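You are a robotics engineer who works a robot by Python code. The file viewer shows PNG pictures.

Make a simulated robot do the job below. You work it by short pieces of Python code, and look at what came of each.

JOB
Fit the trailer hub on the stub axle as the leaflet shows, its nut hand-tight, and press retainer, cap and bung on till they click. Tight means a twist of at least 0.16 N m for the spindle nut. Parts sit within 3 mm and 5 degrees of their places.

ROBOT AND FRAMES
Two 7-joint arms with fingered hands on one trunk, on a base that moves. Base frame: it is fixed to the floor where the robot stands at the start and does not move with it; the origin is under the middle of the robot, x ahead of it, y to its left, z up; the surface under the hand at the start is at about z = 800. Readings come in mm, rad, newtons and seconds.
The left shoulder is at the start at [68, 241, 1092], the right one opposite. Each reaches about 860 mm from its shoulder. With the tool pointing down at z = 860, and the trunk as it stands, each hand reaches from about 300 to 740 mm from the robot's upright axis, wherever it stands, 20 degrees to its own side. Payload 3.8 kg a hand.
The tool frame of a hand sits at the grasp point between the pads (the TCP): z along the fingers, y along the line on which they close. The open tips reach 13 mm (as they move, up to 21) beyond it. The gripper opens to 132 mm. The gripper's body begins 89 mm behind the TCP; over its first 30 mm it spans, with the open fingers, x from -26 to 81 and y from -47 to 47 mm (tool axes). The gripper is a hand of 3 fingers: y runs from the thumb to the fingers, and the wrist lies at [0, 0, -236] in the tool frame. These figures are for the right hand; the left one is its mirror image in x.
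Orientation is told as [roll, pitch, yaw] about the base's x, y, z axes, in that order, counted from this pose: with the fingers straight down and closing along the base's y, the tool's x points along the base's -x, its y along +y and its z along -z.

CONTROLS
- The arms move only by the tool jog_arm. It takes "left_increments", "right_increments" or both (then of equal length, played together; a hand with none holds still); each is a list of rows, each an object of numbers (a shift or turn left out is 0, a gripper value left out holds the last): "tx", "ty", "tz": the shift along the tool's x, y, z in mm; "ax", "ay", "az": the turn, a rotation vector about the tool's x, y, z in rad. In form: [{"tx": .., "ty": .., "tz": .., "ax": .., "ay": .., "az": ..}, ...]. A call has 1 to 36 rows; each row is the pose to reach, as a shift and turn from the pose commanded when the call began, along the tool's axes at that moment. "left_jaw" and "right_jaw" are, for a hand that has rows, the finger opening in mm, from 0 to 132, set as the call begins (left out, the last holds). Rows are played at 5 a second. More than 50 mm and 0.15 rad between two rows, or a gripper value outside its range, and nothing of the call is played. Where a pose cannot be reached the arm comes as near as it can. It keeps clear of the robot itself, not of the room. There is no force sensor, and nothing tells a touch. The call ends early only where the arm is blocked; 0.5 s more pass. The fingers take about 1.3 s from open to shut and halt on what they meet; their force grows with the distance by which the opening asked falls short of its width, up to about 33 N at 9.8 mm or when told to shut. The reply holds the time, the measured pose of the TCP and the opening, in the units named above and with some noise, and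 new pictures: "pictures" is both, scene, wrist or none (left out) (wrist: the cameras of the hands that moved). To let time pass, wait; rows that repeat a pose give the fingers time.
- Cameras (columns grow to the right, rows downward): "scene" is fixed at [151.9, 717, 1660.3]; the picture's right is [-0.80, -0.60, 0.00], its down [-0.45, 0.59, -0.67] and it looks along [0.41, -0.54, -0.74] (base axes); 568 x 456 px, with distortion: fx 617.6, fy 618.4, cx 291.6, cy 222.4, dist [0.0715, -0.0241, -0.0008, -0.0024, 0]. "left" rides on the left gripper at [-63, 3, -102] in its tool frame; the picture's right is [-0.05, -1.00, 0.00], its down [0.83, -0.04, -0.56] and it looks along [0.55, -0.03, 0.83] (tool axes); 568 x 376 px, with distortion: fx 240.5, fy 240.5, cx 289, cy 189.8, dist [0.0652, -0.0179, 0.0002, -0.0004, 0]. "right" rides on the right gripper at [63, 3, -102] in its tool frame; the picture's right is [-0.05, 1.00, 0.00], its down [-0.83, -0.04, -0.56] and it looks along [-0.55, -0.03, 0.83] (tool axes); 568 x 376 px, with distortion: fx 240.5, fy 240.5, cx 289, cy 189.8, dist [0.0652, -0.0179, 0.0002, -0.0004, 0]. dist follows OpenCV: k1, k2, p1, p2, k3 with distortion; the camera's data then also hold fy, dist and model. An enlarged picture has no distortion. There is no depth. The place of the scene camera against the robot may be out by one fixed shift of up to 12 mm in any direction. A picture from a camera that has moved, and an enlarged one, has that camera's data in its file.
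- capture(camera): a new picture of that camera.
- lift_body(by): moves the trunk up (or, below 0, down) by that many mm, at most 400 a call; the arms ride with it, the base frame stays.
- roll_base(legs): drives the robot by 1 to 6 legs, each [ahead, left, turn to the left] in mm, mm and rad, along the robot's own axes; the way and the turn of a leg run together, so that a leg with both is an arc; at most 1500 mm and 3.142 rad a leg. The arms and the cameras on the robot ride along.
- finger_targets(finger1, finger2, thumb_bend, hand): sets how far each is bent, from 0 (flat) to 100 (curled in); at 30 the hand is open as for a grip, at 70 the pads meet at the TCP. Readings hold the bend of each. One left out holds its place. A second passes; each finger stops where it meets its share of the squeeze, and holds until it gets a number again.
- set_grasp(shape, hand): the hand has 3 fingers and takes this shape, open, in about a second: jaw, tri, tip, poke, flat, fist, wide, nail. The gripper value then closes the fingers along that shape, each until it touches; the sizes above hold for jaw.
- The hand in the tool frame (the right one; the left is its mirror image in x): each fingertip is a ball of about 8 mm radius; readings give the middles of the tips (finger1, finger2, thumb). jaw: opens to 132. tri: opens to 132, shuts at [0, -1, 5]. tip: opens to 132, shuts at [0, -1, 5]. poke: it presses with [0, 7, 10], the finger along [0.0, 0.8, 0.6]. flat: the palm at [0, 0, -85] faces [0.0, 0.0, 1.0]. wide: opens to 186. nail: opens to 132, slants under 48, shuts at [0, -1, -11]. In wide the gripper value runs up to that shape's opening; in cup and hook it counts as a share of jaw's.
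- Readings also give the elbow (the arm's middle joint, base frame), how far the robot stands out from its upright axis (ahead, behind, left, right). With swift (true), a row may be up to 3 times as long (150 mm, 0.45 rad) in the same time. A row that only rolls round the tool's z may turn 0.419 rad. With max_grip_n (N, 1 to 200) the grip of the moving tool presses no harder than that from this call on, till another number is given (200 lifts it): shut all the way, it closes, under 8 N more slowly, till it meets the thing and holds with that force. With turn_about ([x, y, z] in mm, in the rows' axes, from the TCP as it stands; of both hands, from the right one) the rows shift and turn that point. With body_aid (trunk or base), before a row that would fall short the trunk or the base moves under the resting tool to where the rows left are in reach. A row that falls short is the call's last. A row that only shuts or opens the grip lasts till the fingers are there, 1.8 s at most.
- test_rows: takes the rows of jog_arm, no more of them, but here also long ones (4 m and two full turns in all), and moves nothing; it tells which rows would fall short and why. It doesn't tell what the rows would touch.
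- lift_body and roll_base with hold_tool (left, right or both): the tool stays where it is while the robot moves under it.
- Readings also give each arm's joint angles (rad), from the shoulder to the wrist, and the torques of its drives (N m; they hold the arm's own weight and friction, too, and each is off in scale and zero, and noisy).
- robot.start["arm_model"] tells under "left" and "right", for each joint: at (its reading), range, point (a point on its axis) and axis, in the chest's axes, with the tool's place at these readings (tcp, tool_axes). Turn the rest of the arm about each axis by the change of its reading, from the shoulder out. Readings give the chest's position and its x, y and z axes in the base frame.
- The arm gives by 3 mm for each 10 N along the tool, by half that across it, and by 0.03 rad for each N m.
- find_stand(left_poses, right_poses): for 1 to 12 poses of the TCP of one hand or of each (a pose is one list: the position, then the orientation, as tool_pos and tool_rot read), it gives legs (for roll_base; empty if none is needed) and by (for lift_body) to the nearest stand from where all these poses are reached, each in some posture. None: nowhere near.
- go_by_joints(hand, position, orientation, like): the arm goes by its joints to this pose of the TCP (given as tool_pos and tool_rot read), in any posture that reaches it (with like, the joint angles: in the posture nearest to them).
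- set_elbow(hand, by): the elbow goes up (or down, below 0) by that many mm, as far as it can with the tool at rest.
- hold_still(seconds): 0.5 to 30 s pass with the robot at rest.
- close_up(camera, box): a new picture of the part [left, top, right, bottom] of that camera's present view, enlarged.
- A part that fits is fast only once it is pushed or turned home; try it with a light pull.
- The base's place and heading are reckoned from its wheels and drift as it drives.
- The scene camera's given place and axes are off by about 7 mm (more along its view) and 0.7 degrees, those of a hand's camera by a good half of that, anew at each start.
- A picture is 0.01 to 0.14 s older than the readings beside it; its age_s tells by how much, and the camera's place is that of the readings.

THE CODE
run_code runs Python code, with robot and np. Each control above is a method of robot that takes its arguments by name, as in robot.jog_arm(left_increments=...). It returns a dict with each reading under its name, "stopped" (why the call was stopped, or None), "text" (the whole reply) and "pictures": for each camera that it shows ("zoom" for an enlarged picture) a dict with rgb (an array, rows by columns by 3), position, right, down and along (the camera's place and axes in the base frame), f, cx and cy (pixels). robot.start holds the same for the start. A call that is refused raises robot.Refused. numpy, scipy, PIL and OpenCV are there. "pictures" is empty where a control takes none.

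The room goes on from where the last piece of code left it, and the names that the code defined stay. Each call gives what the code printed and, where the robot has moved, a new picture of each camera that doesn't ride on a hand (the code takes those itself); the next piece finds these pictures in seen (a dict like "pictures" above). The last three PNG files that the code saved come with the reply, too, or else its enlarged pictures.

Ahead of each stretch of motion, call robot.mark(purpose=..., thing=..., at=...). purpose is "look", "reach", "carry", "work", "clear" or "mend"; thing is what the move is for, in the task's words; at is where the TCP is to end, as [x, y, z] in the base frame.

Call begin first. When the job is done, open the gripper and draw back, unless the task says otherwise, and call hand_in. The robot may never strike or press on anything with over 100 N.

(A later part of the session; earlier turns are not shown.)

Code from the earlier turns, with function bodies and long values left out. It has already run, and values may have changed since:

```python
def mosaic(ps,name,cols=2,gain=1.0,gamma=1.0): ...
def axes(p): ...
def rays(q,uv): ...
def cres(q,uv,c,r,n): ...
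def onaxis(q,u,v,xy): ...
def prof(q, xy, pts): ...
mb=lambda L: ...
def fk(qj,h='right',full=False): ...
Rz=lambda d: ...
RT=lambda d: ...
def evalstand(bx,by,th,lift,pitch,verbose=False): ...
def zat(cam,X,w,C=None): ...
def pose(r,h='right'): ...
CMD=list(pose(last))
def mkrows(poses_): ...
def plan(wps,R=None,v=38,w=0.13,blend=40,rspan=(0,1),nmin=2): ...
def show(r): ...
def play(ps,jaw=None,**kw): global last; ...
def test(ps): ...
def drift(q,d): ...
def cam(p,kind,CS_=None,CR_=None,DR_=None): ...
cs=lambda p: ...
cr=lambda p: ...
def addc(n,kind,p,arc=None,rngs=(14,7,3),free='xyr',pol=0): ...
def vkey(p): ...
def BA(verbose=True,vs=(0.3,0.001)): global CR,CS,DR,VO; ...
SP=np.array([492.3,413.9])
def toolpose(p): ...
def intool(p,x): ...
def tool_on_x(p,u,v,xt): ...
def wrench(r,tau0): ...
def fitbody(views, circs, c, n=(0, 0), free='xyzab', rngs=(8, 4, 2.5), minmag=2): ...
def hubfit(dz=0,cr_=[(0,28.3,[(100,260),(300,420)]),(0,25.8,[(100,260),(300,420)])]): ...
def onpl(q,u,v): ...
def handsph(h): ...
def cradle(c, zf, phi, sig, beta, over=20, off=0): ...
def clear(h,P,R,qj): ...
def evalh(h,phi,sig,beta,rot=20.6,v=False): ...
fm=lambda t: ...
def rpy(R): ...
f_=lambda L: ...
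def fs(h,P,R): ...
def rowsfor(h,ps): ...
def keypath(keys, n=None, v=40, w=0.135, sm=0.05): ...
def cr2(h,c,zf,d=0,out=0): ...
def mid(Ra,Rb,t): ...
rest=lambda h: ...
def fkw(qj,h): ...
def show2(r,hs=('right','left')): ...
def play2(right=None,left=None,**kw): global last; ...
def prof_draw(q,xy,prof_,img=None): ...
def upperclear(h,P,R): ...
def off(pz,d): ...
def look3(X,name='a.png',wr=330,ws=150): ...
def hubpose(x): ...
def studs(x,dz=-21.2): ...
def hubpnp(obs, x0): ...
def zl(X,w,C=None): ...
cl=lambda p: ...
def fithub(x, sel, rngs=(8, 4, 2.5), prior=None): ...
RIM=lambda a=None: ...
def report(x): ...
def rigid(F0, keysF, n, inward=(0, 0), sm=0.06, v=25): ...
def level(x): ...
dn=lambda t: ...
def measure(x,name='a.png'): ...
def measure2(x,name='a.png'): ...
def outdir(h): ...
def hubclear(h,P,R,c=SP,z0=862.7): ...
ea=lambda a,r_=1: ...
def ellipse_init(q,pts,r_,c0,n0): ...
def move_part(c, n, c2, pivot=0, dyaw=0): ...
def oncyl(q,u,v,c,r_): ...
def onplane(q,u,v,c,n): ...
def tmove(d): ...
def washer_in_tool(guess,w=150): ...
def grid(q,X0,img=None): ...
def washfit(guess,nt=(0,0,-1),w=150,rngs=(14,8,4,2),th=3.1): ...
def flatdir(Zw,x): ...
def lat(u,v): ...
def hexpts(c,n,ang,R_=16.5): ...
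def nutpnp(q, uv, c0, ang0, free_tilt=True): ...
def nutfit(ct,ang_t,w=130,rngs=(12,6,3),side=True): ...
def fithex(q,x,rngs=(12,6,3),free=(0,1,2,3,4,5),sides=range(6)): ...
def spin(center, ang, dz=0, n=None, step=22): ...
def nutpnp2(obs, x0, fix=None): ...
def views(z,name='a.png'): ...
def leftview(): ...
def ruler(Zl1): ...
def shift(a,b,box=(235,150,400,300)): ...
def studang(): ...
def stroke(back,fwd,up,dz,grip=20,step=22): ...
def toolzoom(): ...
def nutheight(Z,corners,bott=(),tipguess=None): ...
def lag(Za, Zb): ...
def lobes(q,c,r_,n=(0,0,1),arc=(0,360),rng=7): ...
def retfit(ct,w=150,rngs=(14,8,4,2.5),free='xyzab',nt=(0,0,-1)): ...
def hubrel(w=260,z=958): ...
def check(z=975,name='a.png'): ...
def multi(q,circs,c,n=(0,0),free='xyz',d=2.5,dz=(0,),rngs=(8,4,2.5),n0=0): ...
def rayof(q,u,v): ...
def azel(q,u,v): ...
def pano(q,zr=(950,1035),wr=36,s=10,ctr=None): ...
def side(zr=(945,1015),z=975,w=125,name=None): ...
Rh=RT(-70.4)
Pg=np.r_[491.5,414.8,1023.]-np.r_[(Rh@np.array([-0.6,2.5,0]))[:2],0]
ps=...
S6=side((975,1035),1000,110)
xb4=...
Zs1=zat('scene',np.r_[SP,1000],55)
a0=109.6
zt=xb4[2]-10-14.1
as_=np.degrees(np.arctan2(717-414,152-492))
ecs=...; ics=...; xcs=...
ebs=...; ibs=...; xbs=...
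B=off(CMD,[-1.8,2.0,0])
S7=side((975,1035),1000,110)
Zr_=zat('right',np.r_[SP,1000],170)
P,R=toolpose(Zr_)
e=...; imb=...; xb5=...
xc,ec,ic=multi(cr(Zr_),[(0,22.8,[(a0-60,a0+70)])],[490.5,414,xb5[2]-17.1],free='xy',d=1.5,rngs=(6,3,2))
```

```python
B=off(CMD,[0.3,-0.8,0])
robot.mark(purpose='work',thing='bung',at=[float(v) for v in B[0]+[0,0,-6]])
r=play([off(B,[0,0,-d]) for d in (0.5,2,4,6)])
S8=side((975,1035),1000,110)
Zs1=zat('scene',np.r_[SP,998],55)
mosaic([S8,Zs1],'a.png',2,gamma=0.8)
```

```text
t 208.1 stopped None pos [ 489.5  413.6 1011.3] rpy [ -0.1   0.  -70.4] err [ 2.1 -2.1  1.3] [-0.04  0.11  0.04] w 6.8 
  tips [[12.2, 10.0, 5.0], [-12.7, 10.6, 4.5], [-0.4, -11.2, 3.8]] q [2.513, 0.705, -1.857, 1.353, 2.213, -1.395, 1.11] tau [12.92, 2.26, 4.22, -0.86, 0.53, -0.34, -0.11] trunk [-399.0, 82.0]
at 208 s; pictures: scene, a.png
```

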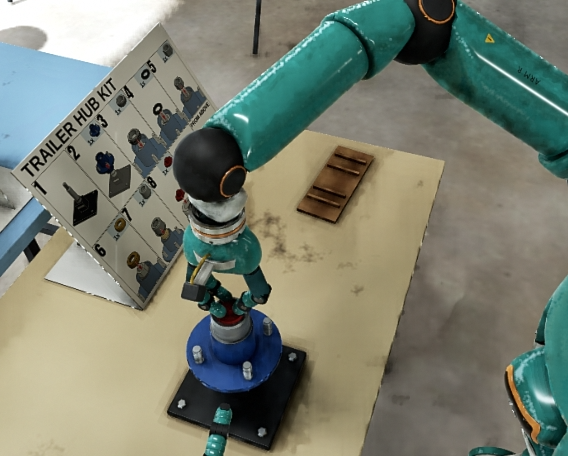

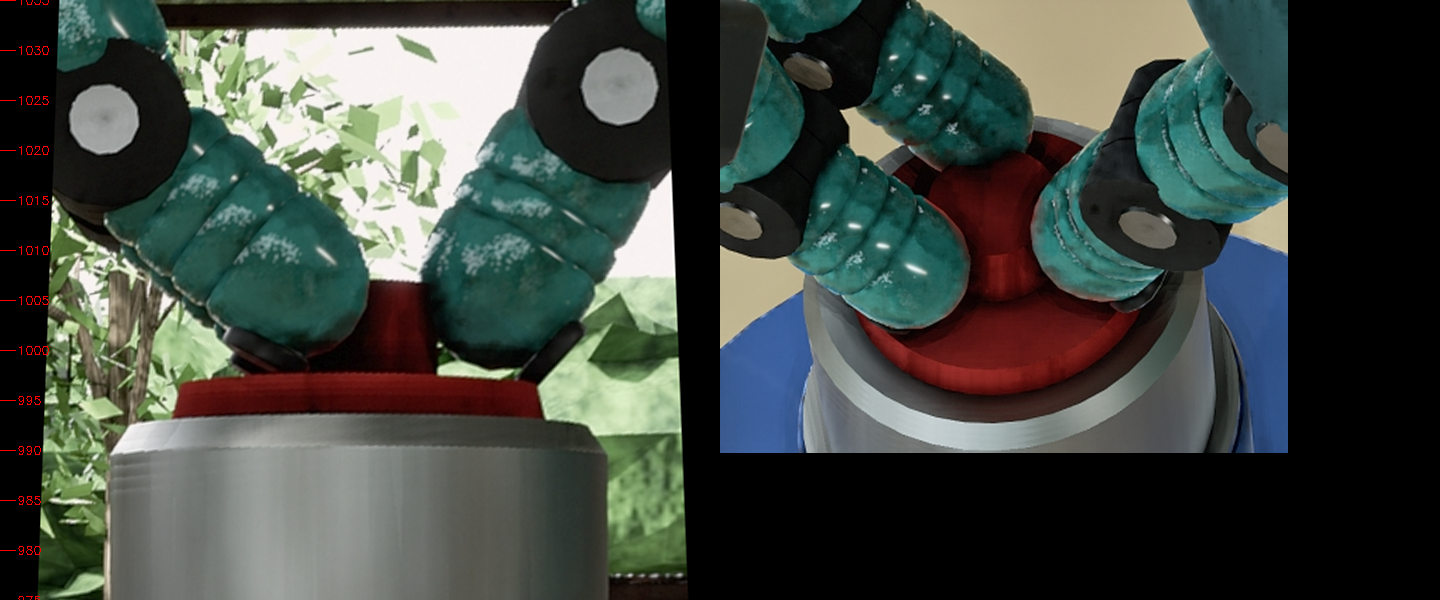

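```python
B=tuple(CMD)
robot.mark(purpose='work',thing='bung',at=[float(v) for v in B[0]+[0,0,-4]])
r=play([off(B,[0,0,-d]) for d in (1.5,3,4)])
S9=side((975,1035),1000,110)
mosaic([S8,S9],'a.png',2,gamma=0.8)
```

```text
t 208.8 stopped None pos [ 489.1  413.6 1011.1] rpy [  0.1   0.  -70.3] err [ 1.7 -2.1  5.1] [ 0.04 -0.11  0.1 ] w 7.3 
  tips [[12.5, 11.4, 5.4], [-12.7, 10.6, 4.5], [-0.4, -11.2, 3.8]] q [2.513, 0.705, -1.855, 1.358, 2.21, -1.393, 1.114] tau [8.7, -0.45, 3.3, 0.43, 1.04, 0.15, -0.06] trunk [-399.0, 82.0]
at 209 s; pictures: scene, a.png
```

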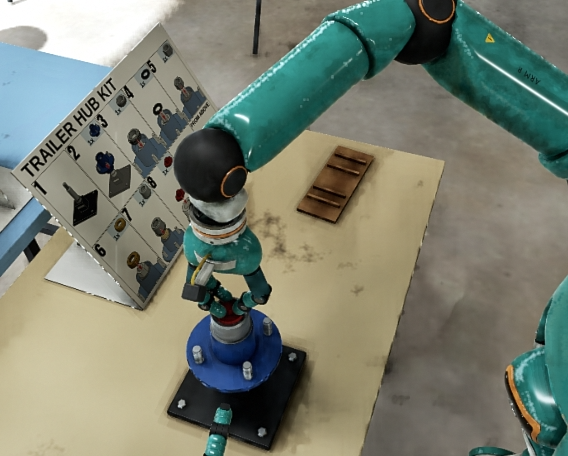

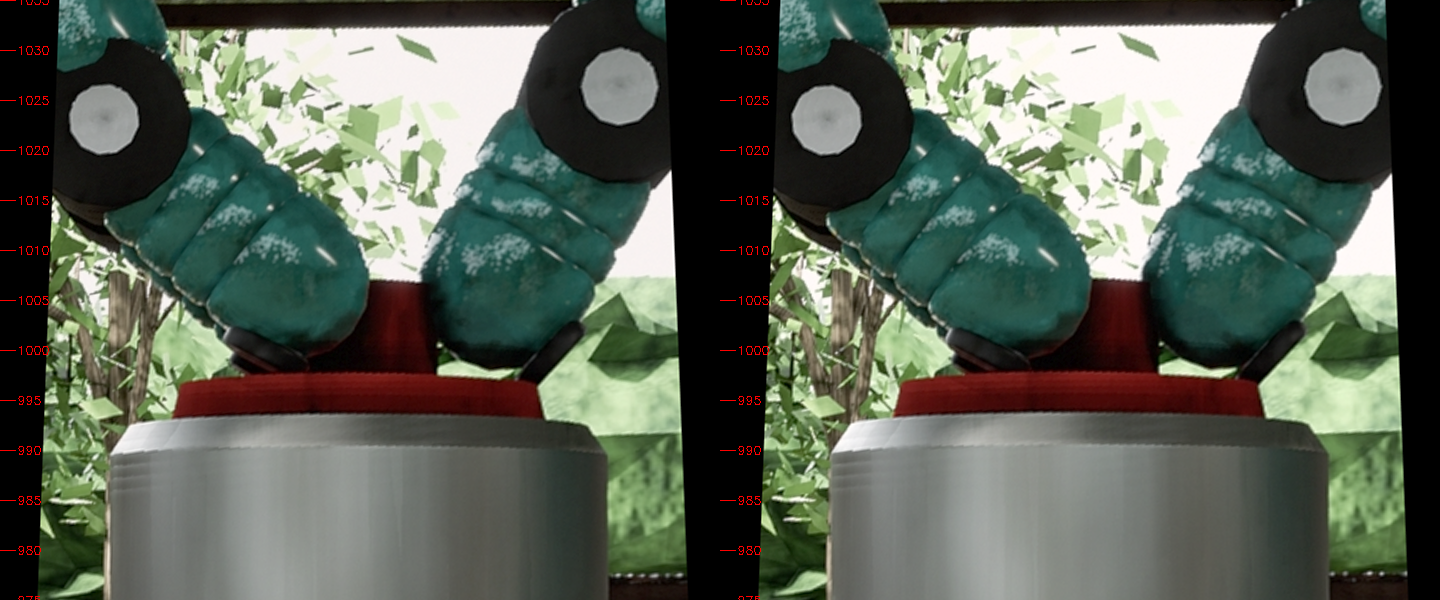

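```python
B=tuple(CMD)
robot.mark(purpose='work',thing='bung',at=[float(v) for v in B[0]+[0.4,-0.5,7.8]])
r=play([off(B,[0.4,-0.5,d]) for d in (3,5.7,7,7.8)])
S10=side((975,1035),1000,110)
mosaic([S9,S10],'a.png',2,gamma=0.8)
```

```text
t 209.7 stopped None pos [ 489.5  413.6 1011.5] rpy [ -0.2  -0.2 -70.3] err [ 1.7 -1.6 -2.3] [-0.24  0.16  0.1 ] w 7.0 
  tips [[12.5, 11.4, 5.4], [-12.7, 10.6, 4.5], [-0.4, -11.2, 3.8]] q [2.513, 0.705, -1.852, 1.353, 2.211, -1.4, 1.11] tau [15.51, 2.74, 5.37, -1.33, 0.47, -0.5, -0.09] trunk [-399.0, 82.0]
at 210 s; pictures: scene, a.png
```

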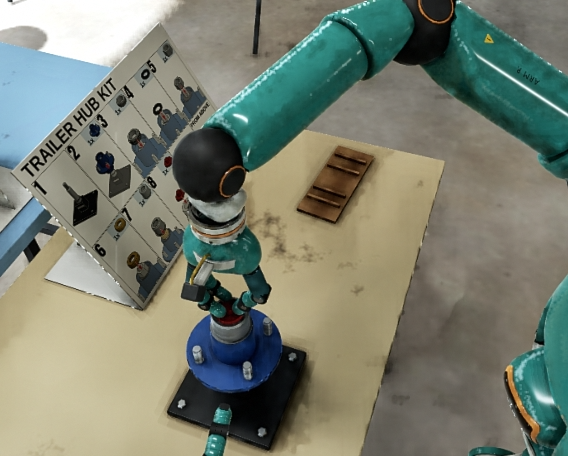

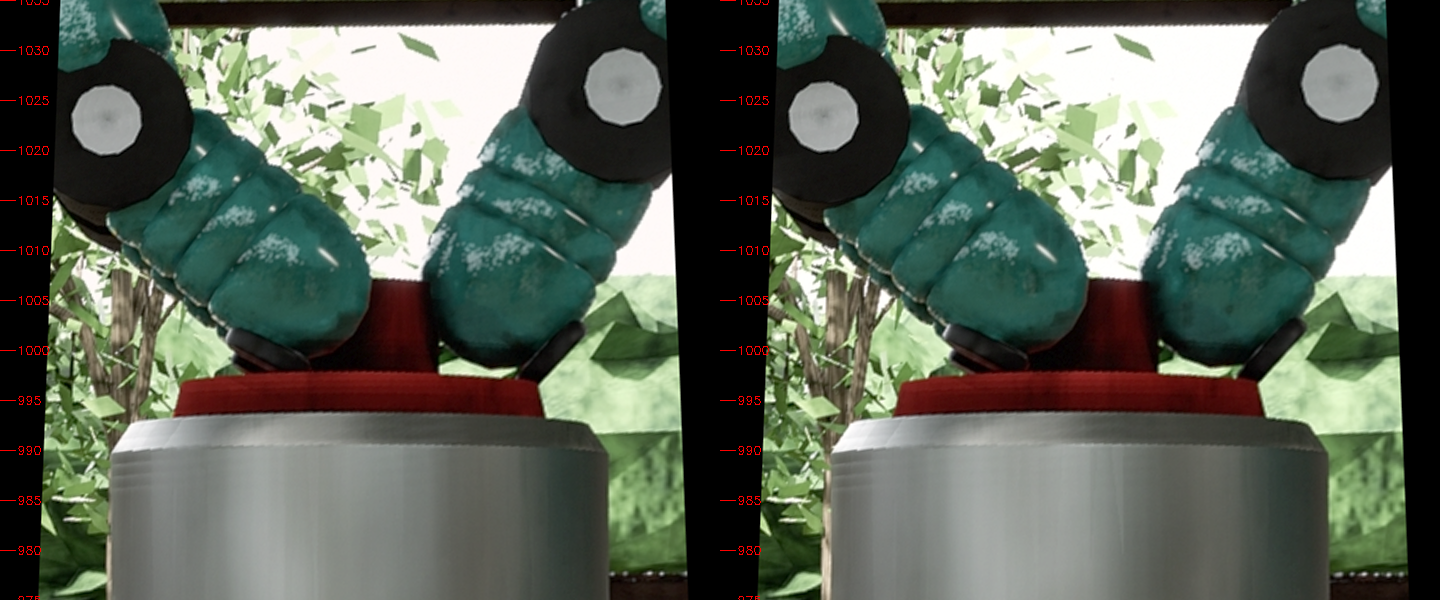

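```python
r=play([off(CMD,[0,0,1.3])])
S11=side((975,1035),1000,110)
mosaic([S10,S11],'a.png',2,gamma=0.8)
```

```text
t 210.1 stopped None pos [ 489.7  413.7 1011.8] rpy [ -0.2  -0.2 -70.3] err [ 1.9 -1.5 -3.3] [-0.24  0.16  0.1 ] w 6.5 
  tips [[12.3, 10.3, 5.5], [-12.7, 10.6, 4.5], [-0.4, -11.2, 3.8]] q [2.512, 0.705, -1.852, 1.351, 2.211, -1.401, 1.11] tau [17.25, 3.6, 5.56, -1.97, 0.26, -0.51, -0.21] trunk [-399.0, 82.0]
at 210 s; pictures: scene, a.png
```

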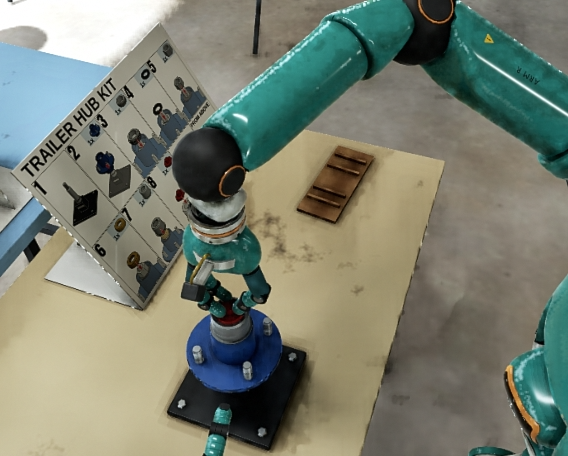

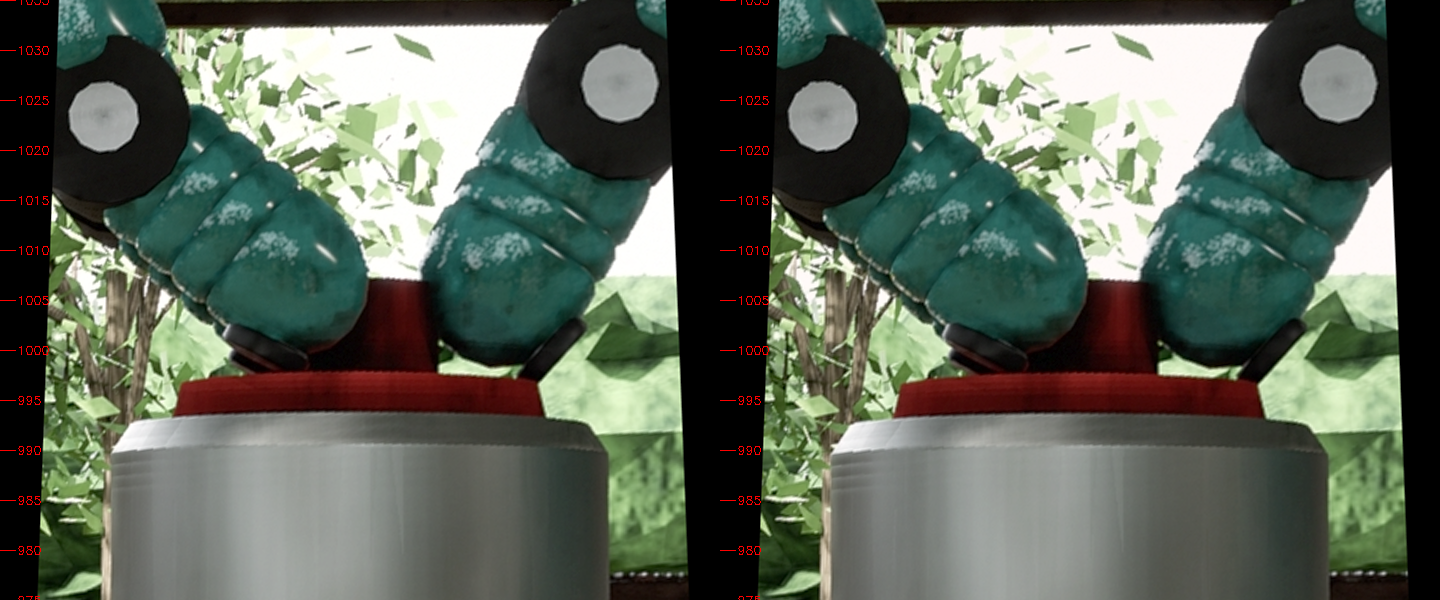

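```python
Pe=np.array([450.,330.,1110.])
robot.mark(purpose='clear',thing='bung',at=[float(v) for v in Pe])
r=play([tuple(CMD)],jaw=50,max_grip_n=200)
r=play(keypath([tuple(CMD),off(CMD,[0,0,45]),(Pe,CMD[1])],v=40),jaw=110)
print(studang())
S12=side((945,1015),980,125)
Zs1=zat('scene',np.r_[SP,930],190); Zs2=zat('scene',np.r_[SP,985],60)
xk,ek,ik=multi(cs(Zs2),[(0,7.95,None),(-10,17.95,None),(-14.1,22.8,[(as_-120,as_+120)])],np.r_[SP,1007.2],free='xyab',d=1); print(xk.round(3),ek)
mosaic([S12,Zs1,ik],'a.png',2,gamma=0.85)
print(r['text'][:900])
```

```text
t 211.5 stopped None pos [ 487.7  414.9 1014.7] rpy [ -0.1  -0.1 -70.3] err [-0.1 -0.3 -0.4] [-0.09  0.09  0.1 ] w 50.0 
  tips [[11.8, 32.4, 5.2], [-12.4, 33.2, 4.9], [0.1, -34.3, 3.6]] q [2.515, 0.705, -1.85, 1.349, 2.213, -1.403, 1.108] tau [15.16, 3.48, 4.67, -1.38, -0.1, -0.04, -0.12] trunk [-399.0, 82.0]
t 213.1 stopped None pos [ 450.1  328.5 1109.6] rpy [ -0.1  -0.1 -70.3] err [ 0.1 -1.5 -0.4] [-0.09  0.09  0.1 ] w 109.7 
  tips [[11.3, 62.7, 4.9], [-11.9, 63.3, 5.2], [-0.7, -65.6, 3.7]] q [2.69, 0.979, -1.772, 1.613, 2.271, -1.562, 1.187] tau [12.58, 0.14, 4.67, -1.83, 0.09, -0.13, -0.11] trunk [-399.0, 82.0]
[(61.8, 0.037), (62.1, 0.036), (62.2, 0.04)]
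[ 492.596  413.707 1007.2      0.003    0.001] 0.028
clock: 213.1
left_tool_pos: [390.9, 557.6, 949.5]
left_tool_rot: [-1.269, -0.101, 0.487]
left_width: 132.3
left_shape: jaw
left_bend: [30.0, 30.0, 30.0]
left_fingertips: [[-11.8, 73.2, 4.4], [11.8, 74.5, 5.4], [-0.1, -75.0, 4.4]]
left_joint angles: [1.131, 1.388, -0.801, 1.726, -0.415, 0.904, -1.585]
left_joint torques: [11.61, 13.27, 7.54, 0.21, 0.75, -0.06, -0.04]
left_elbow: [-18.3, 769.4, 1055.3]
right_tool_pos: [450.1, 328.5, 1109.6]
right_tool_rot: [-0.002, -0.001, -1.227]
right_width: 109.7
right_shape: jaw
right_bend: [37.0, 37.0, 37.0]
right_fingertips: [[11.3, 62.7, 4.9], [-11.9, 63.3, 5.2], [-0.7, -65.6, 3.7]]
right_joint angles: [2.69, 0.979, -1.772, 1.613, 2.271, -1.562, 1.187]
right_joint torques: [12.58, 0.14, 4.67, -1.83, 0.09, -0.13, -0.11]
right_elbow: [416.1, 32.7, 1329.2]
right joints allow a turn about the tool's z of: [1.92, -4.363]
trunk travel left (down, up): [-3
at 213 s; pictures: scene, a.png
```

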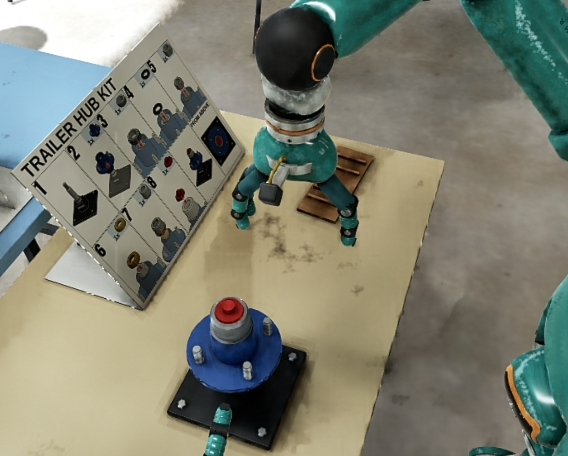

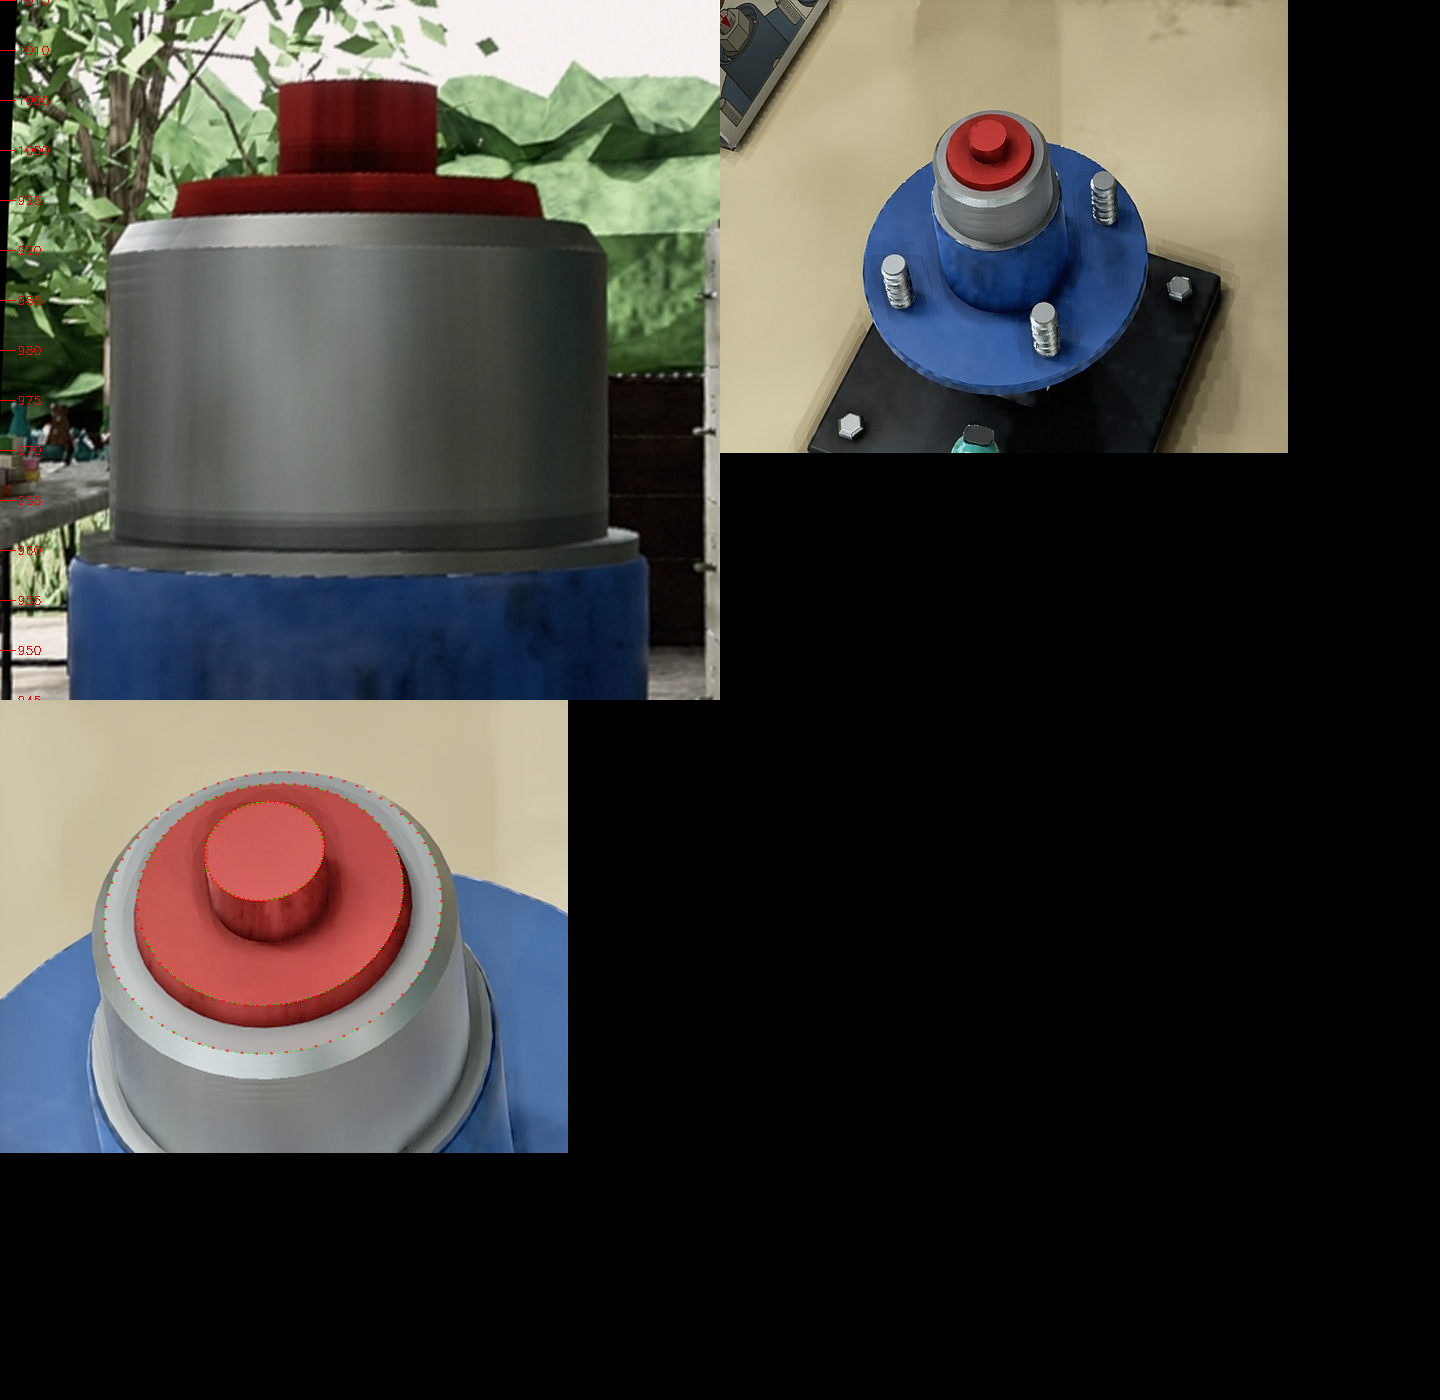

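Request:
hand_in()

```text
Handed in.
```

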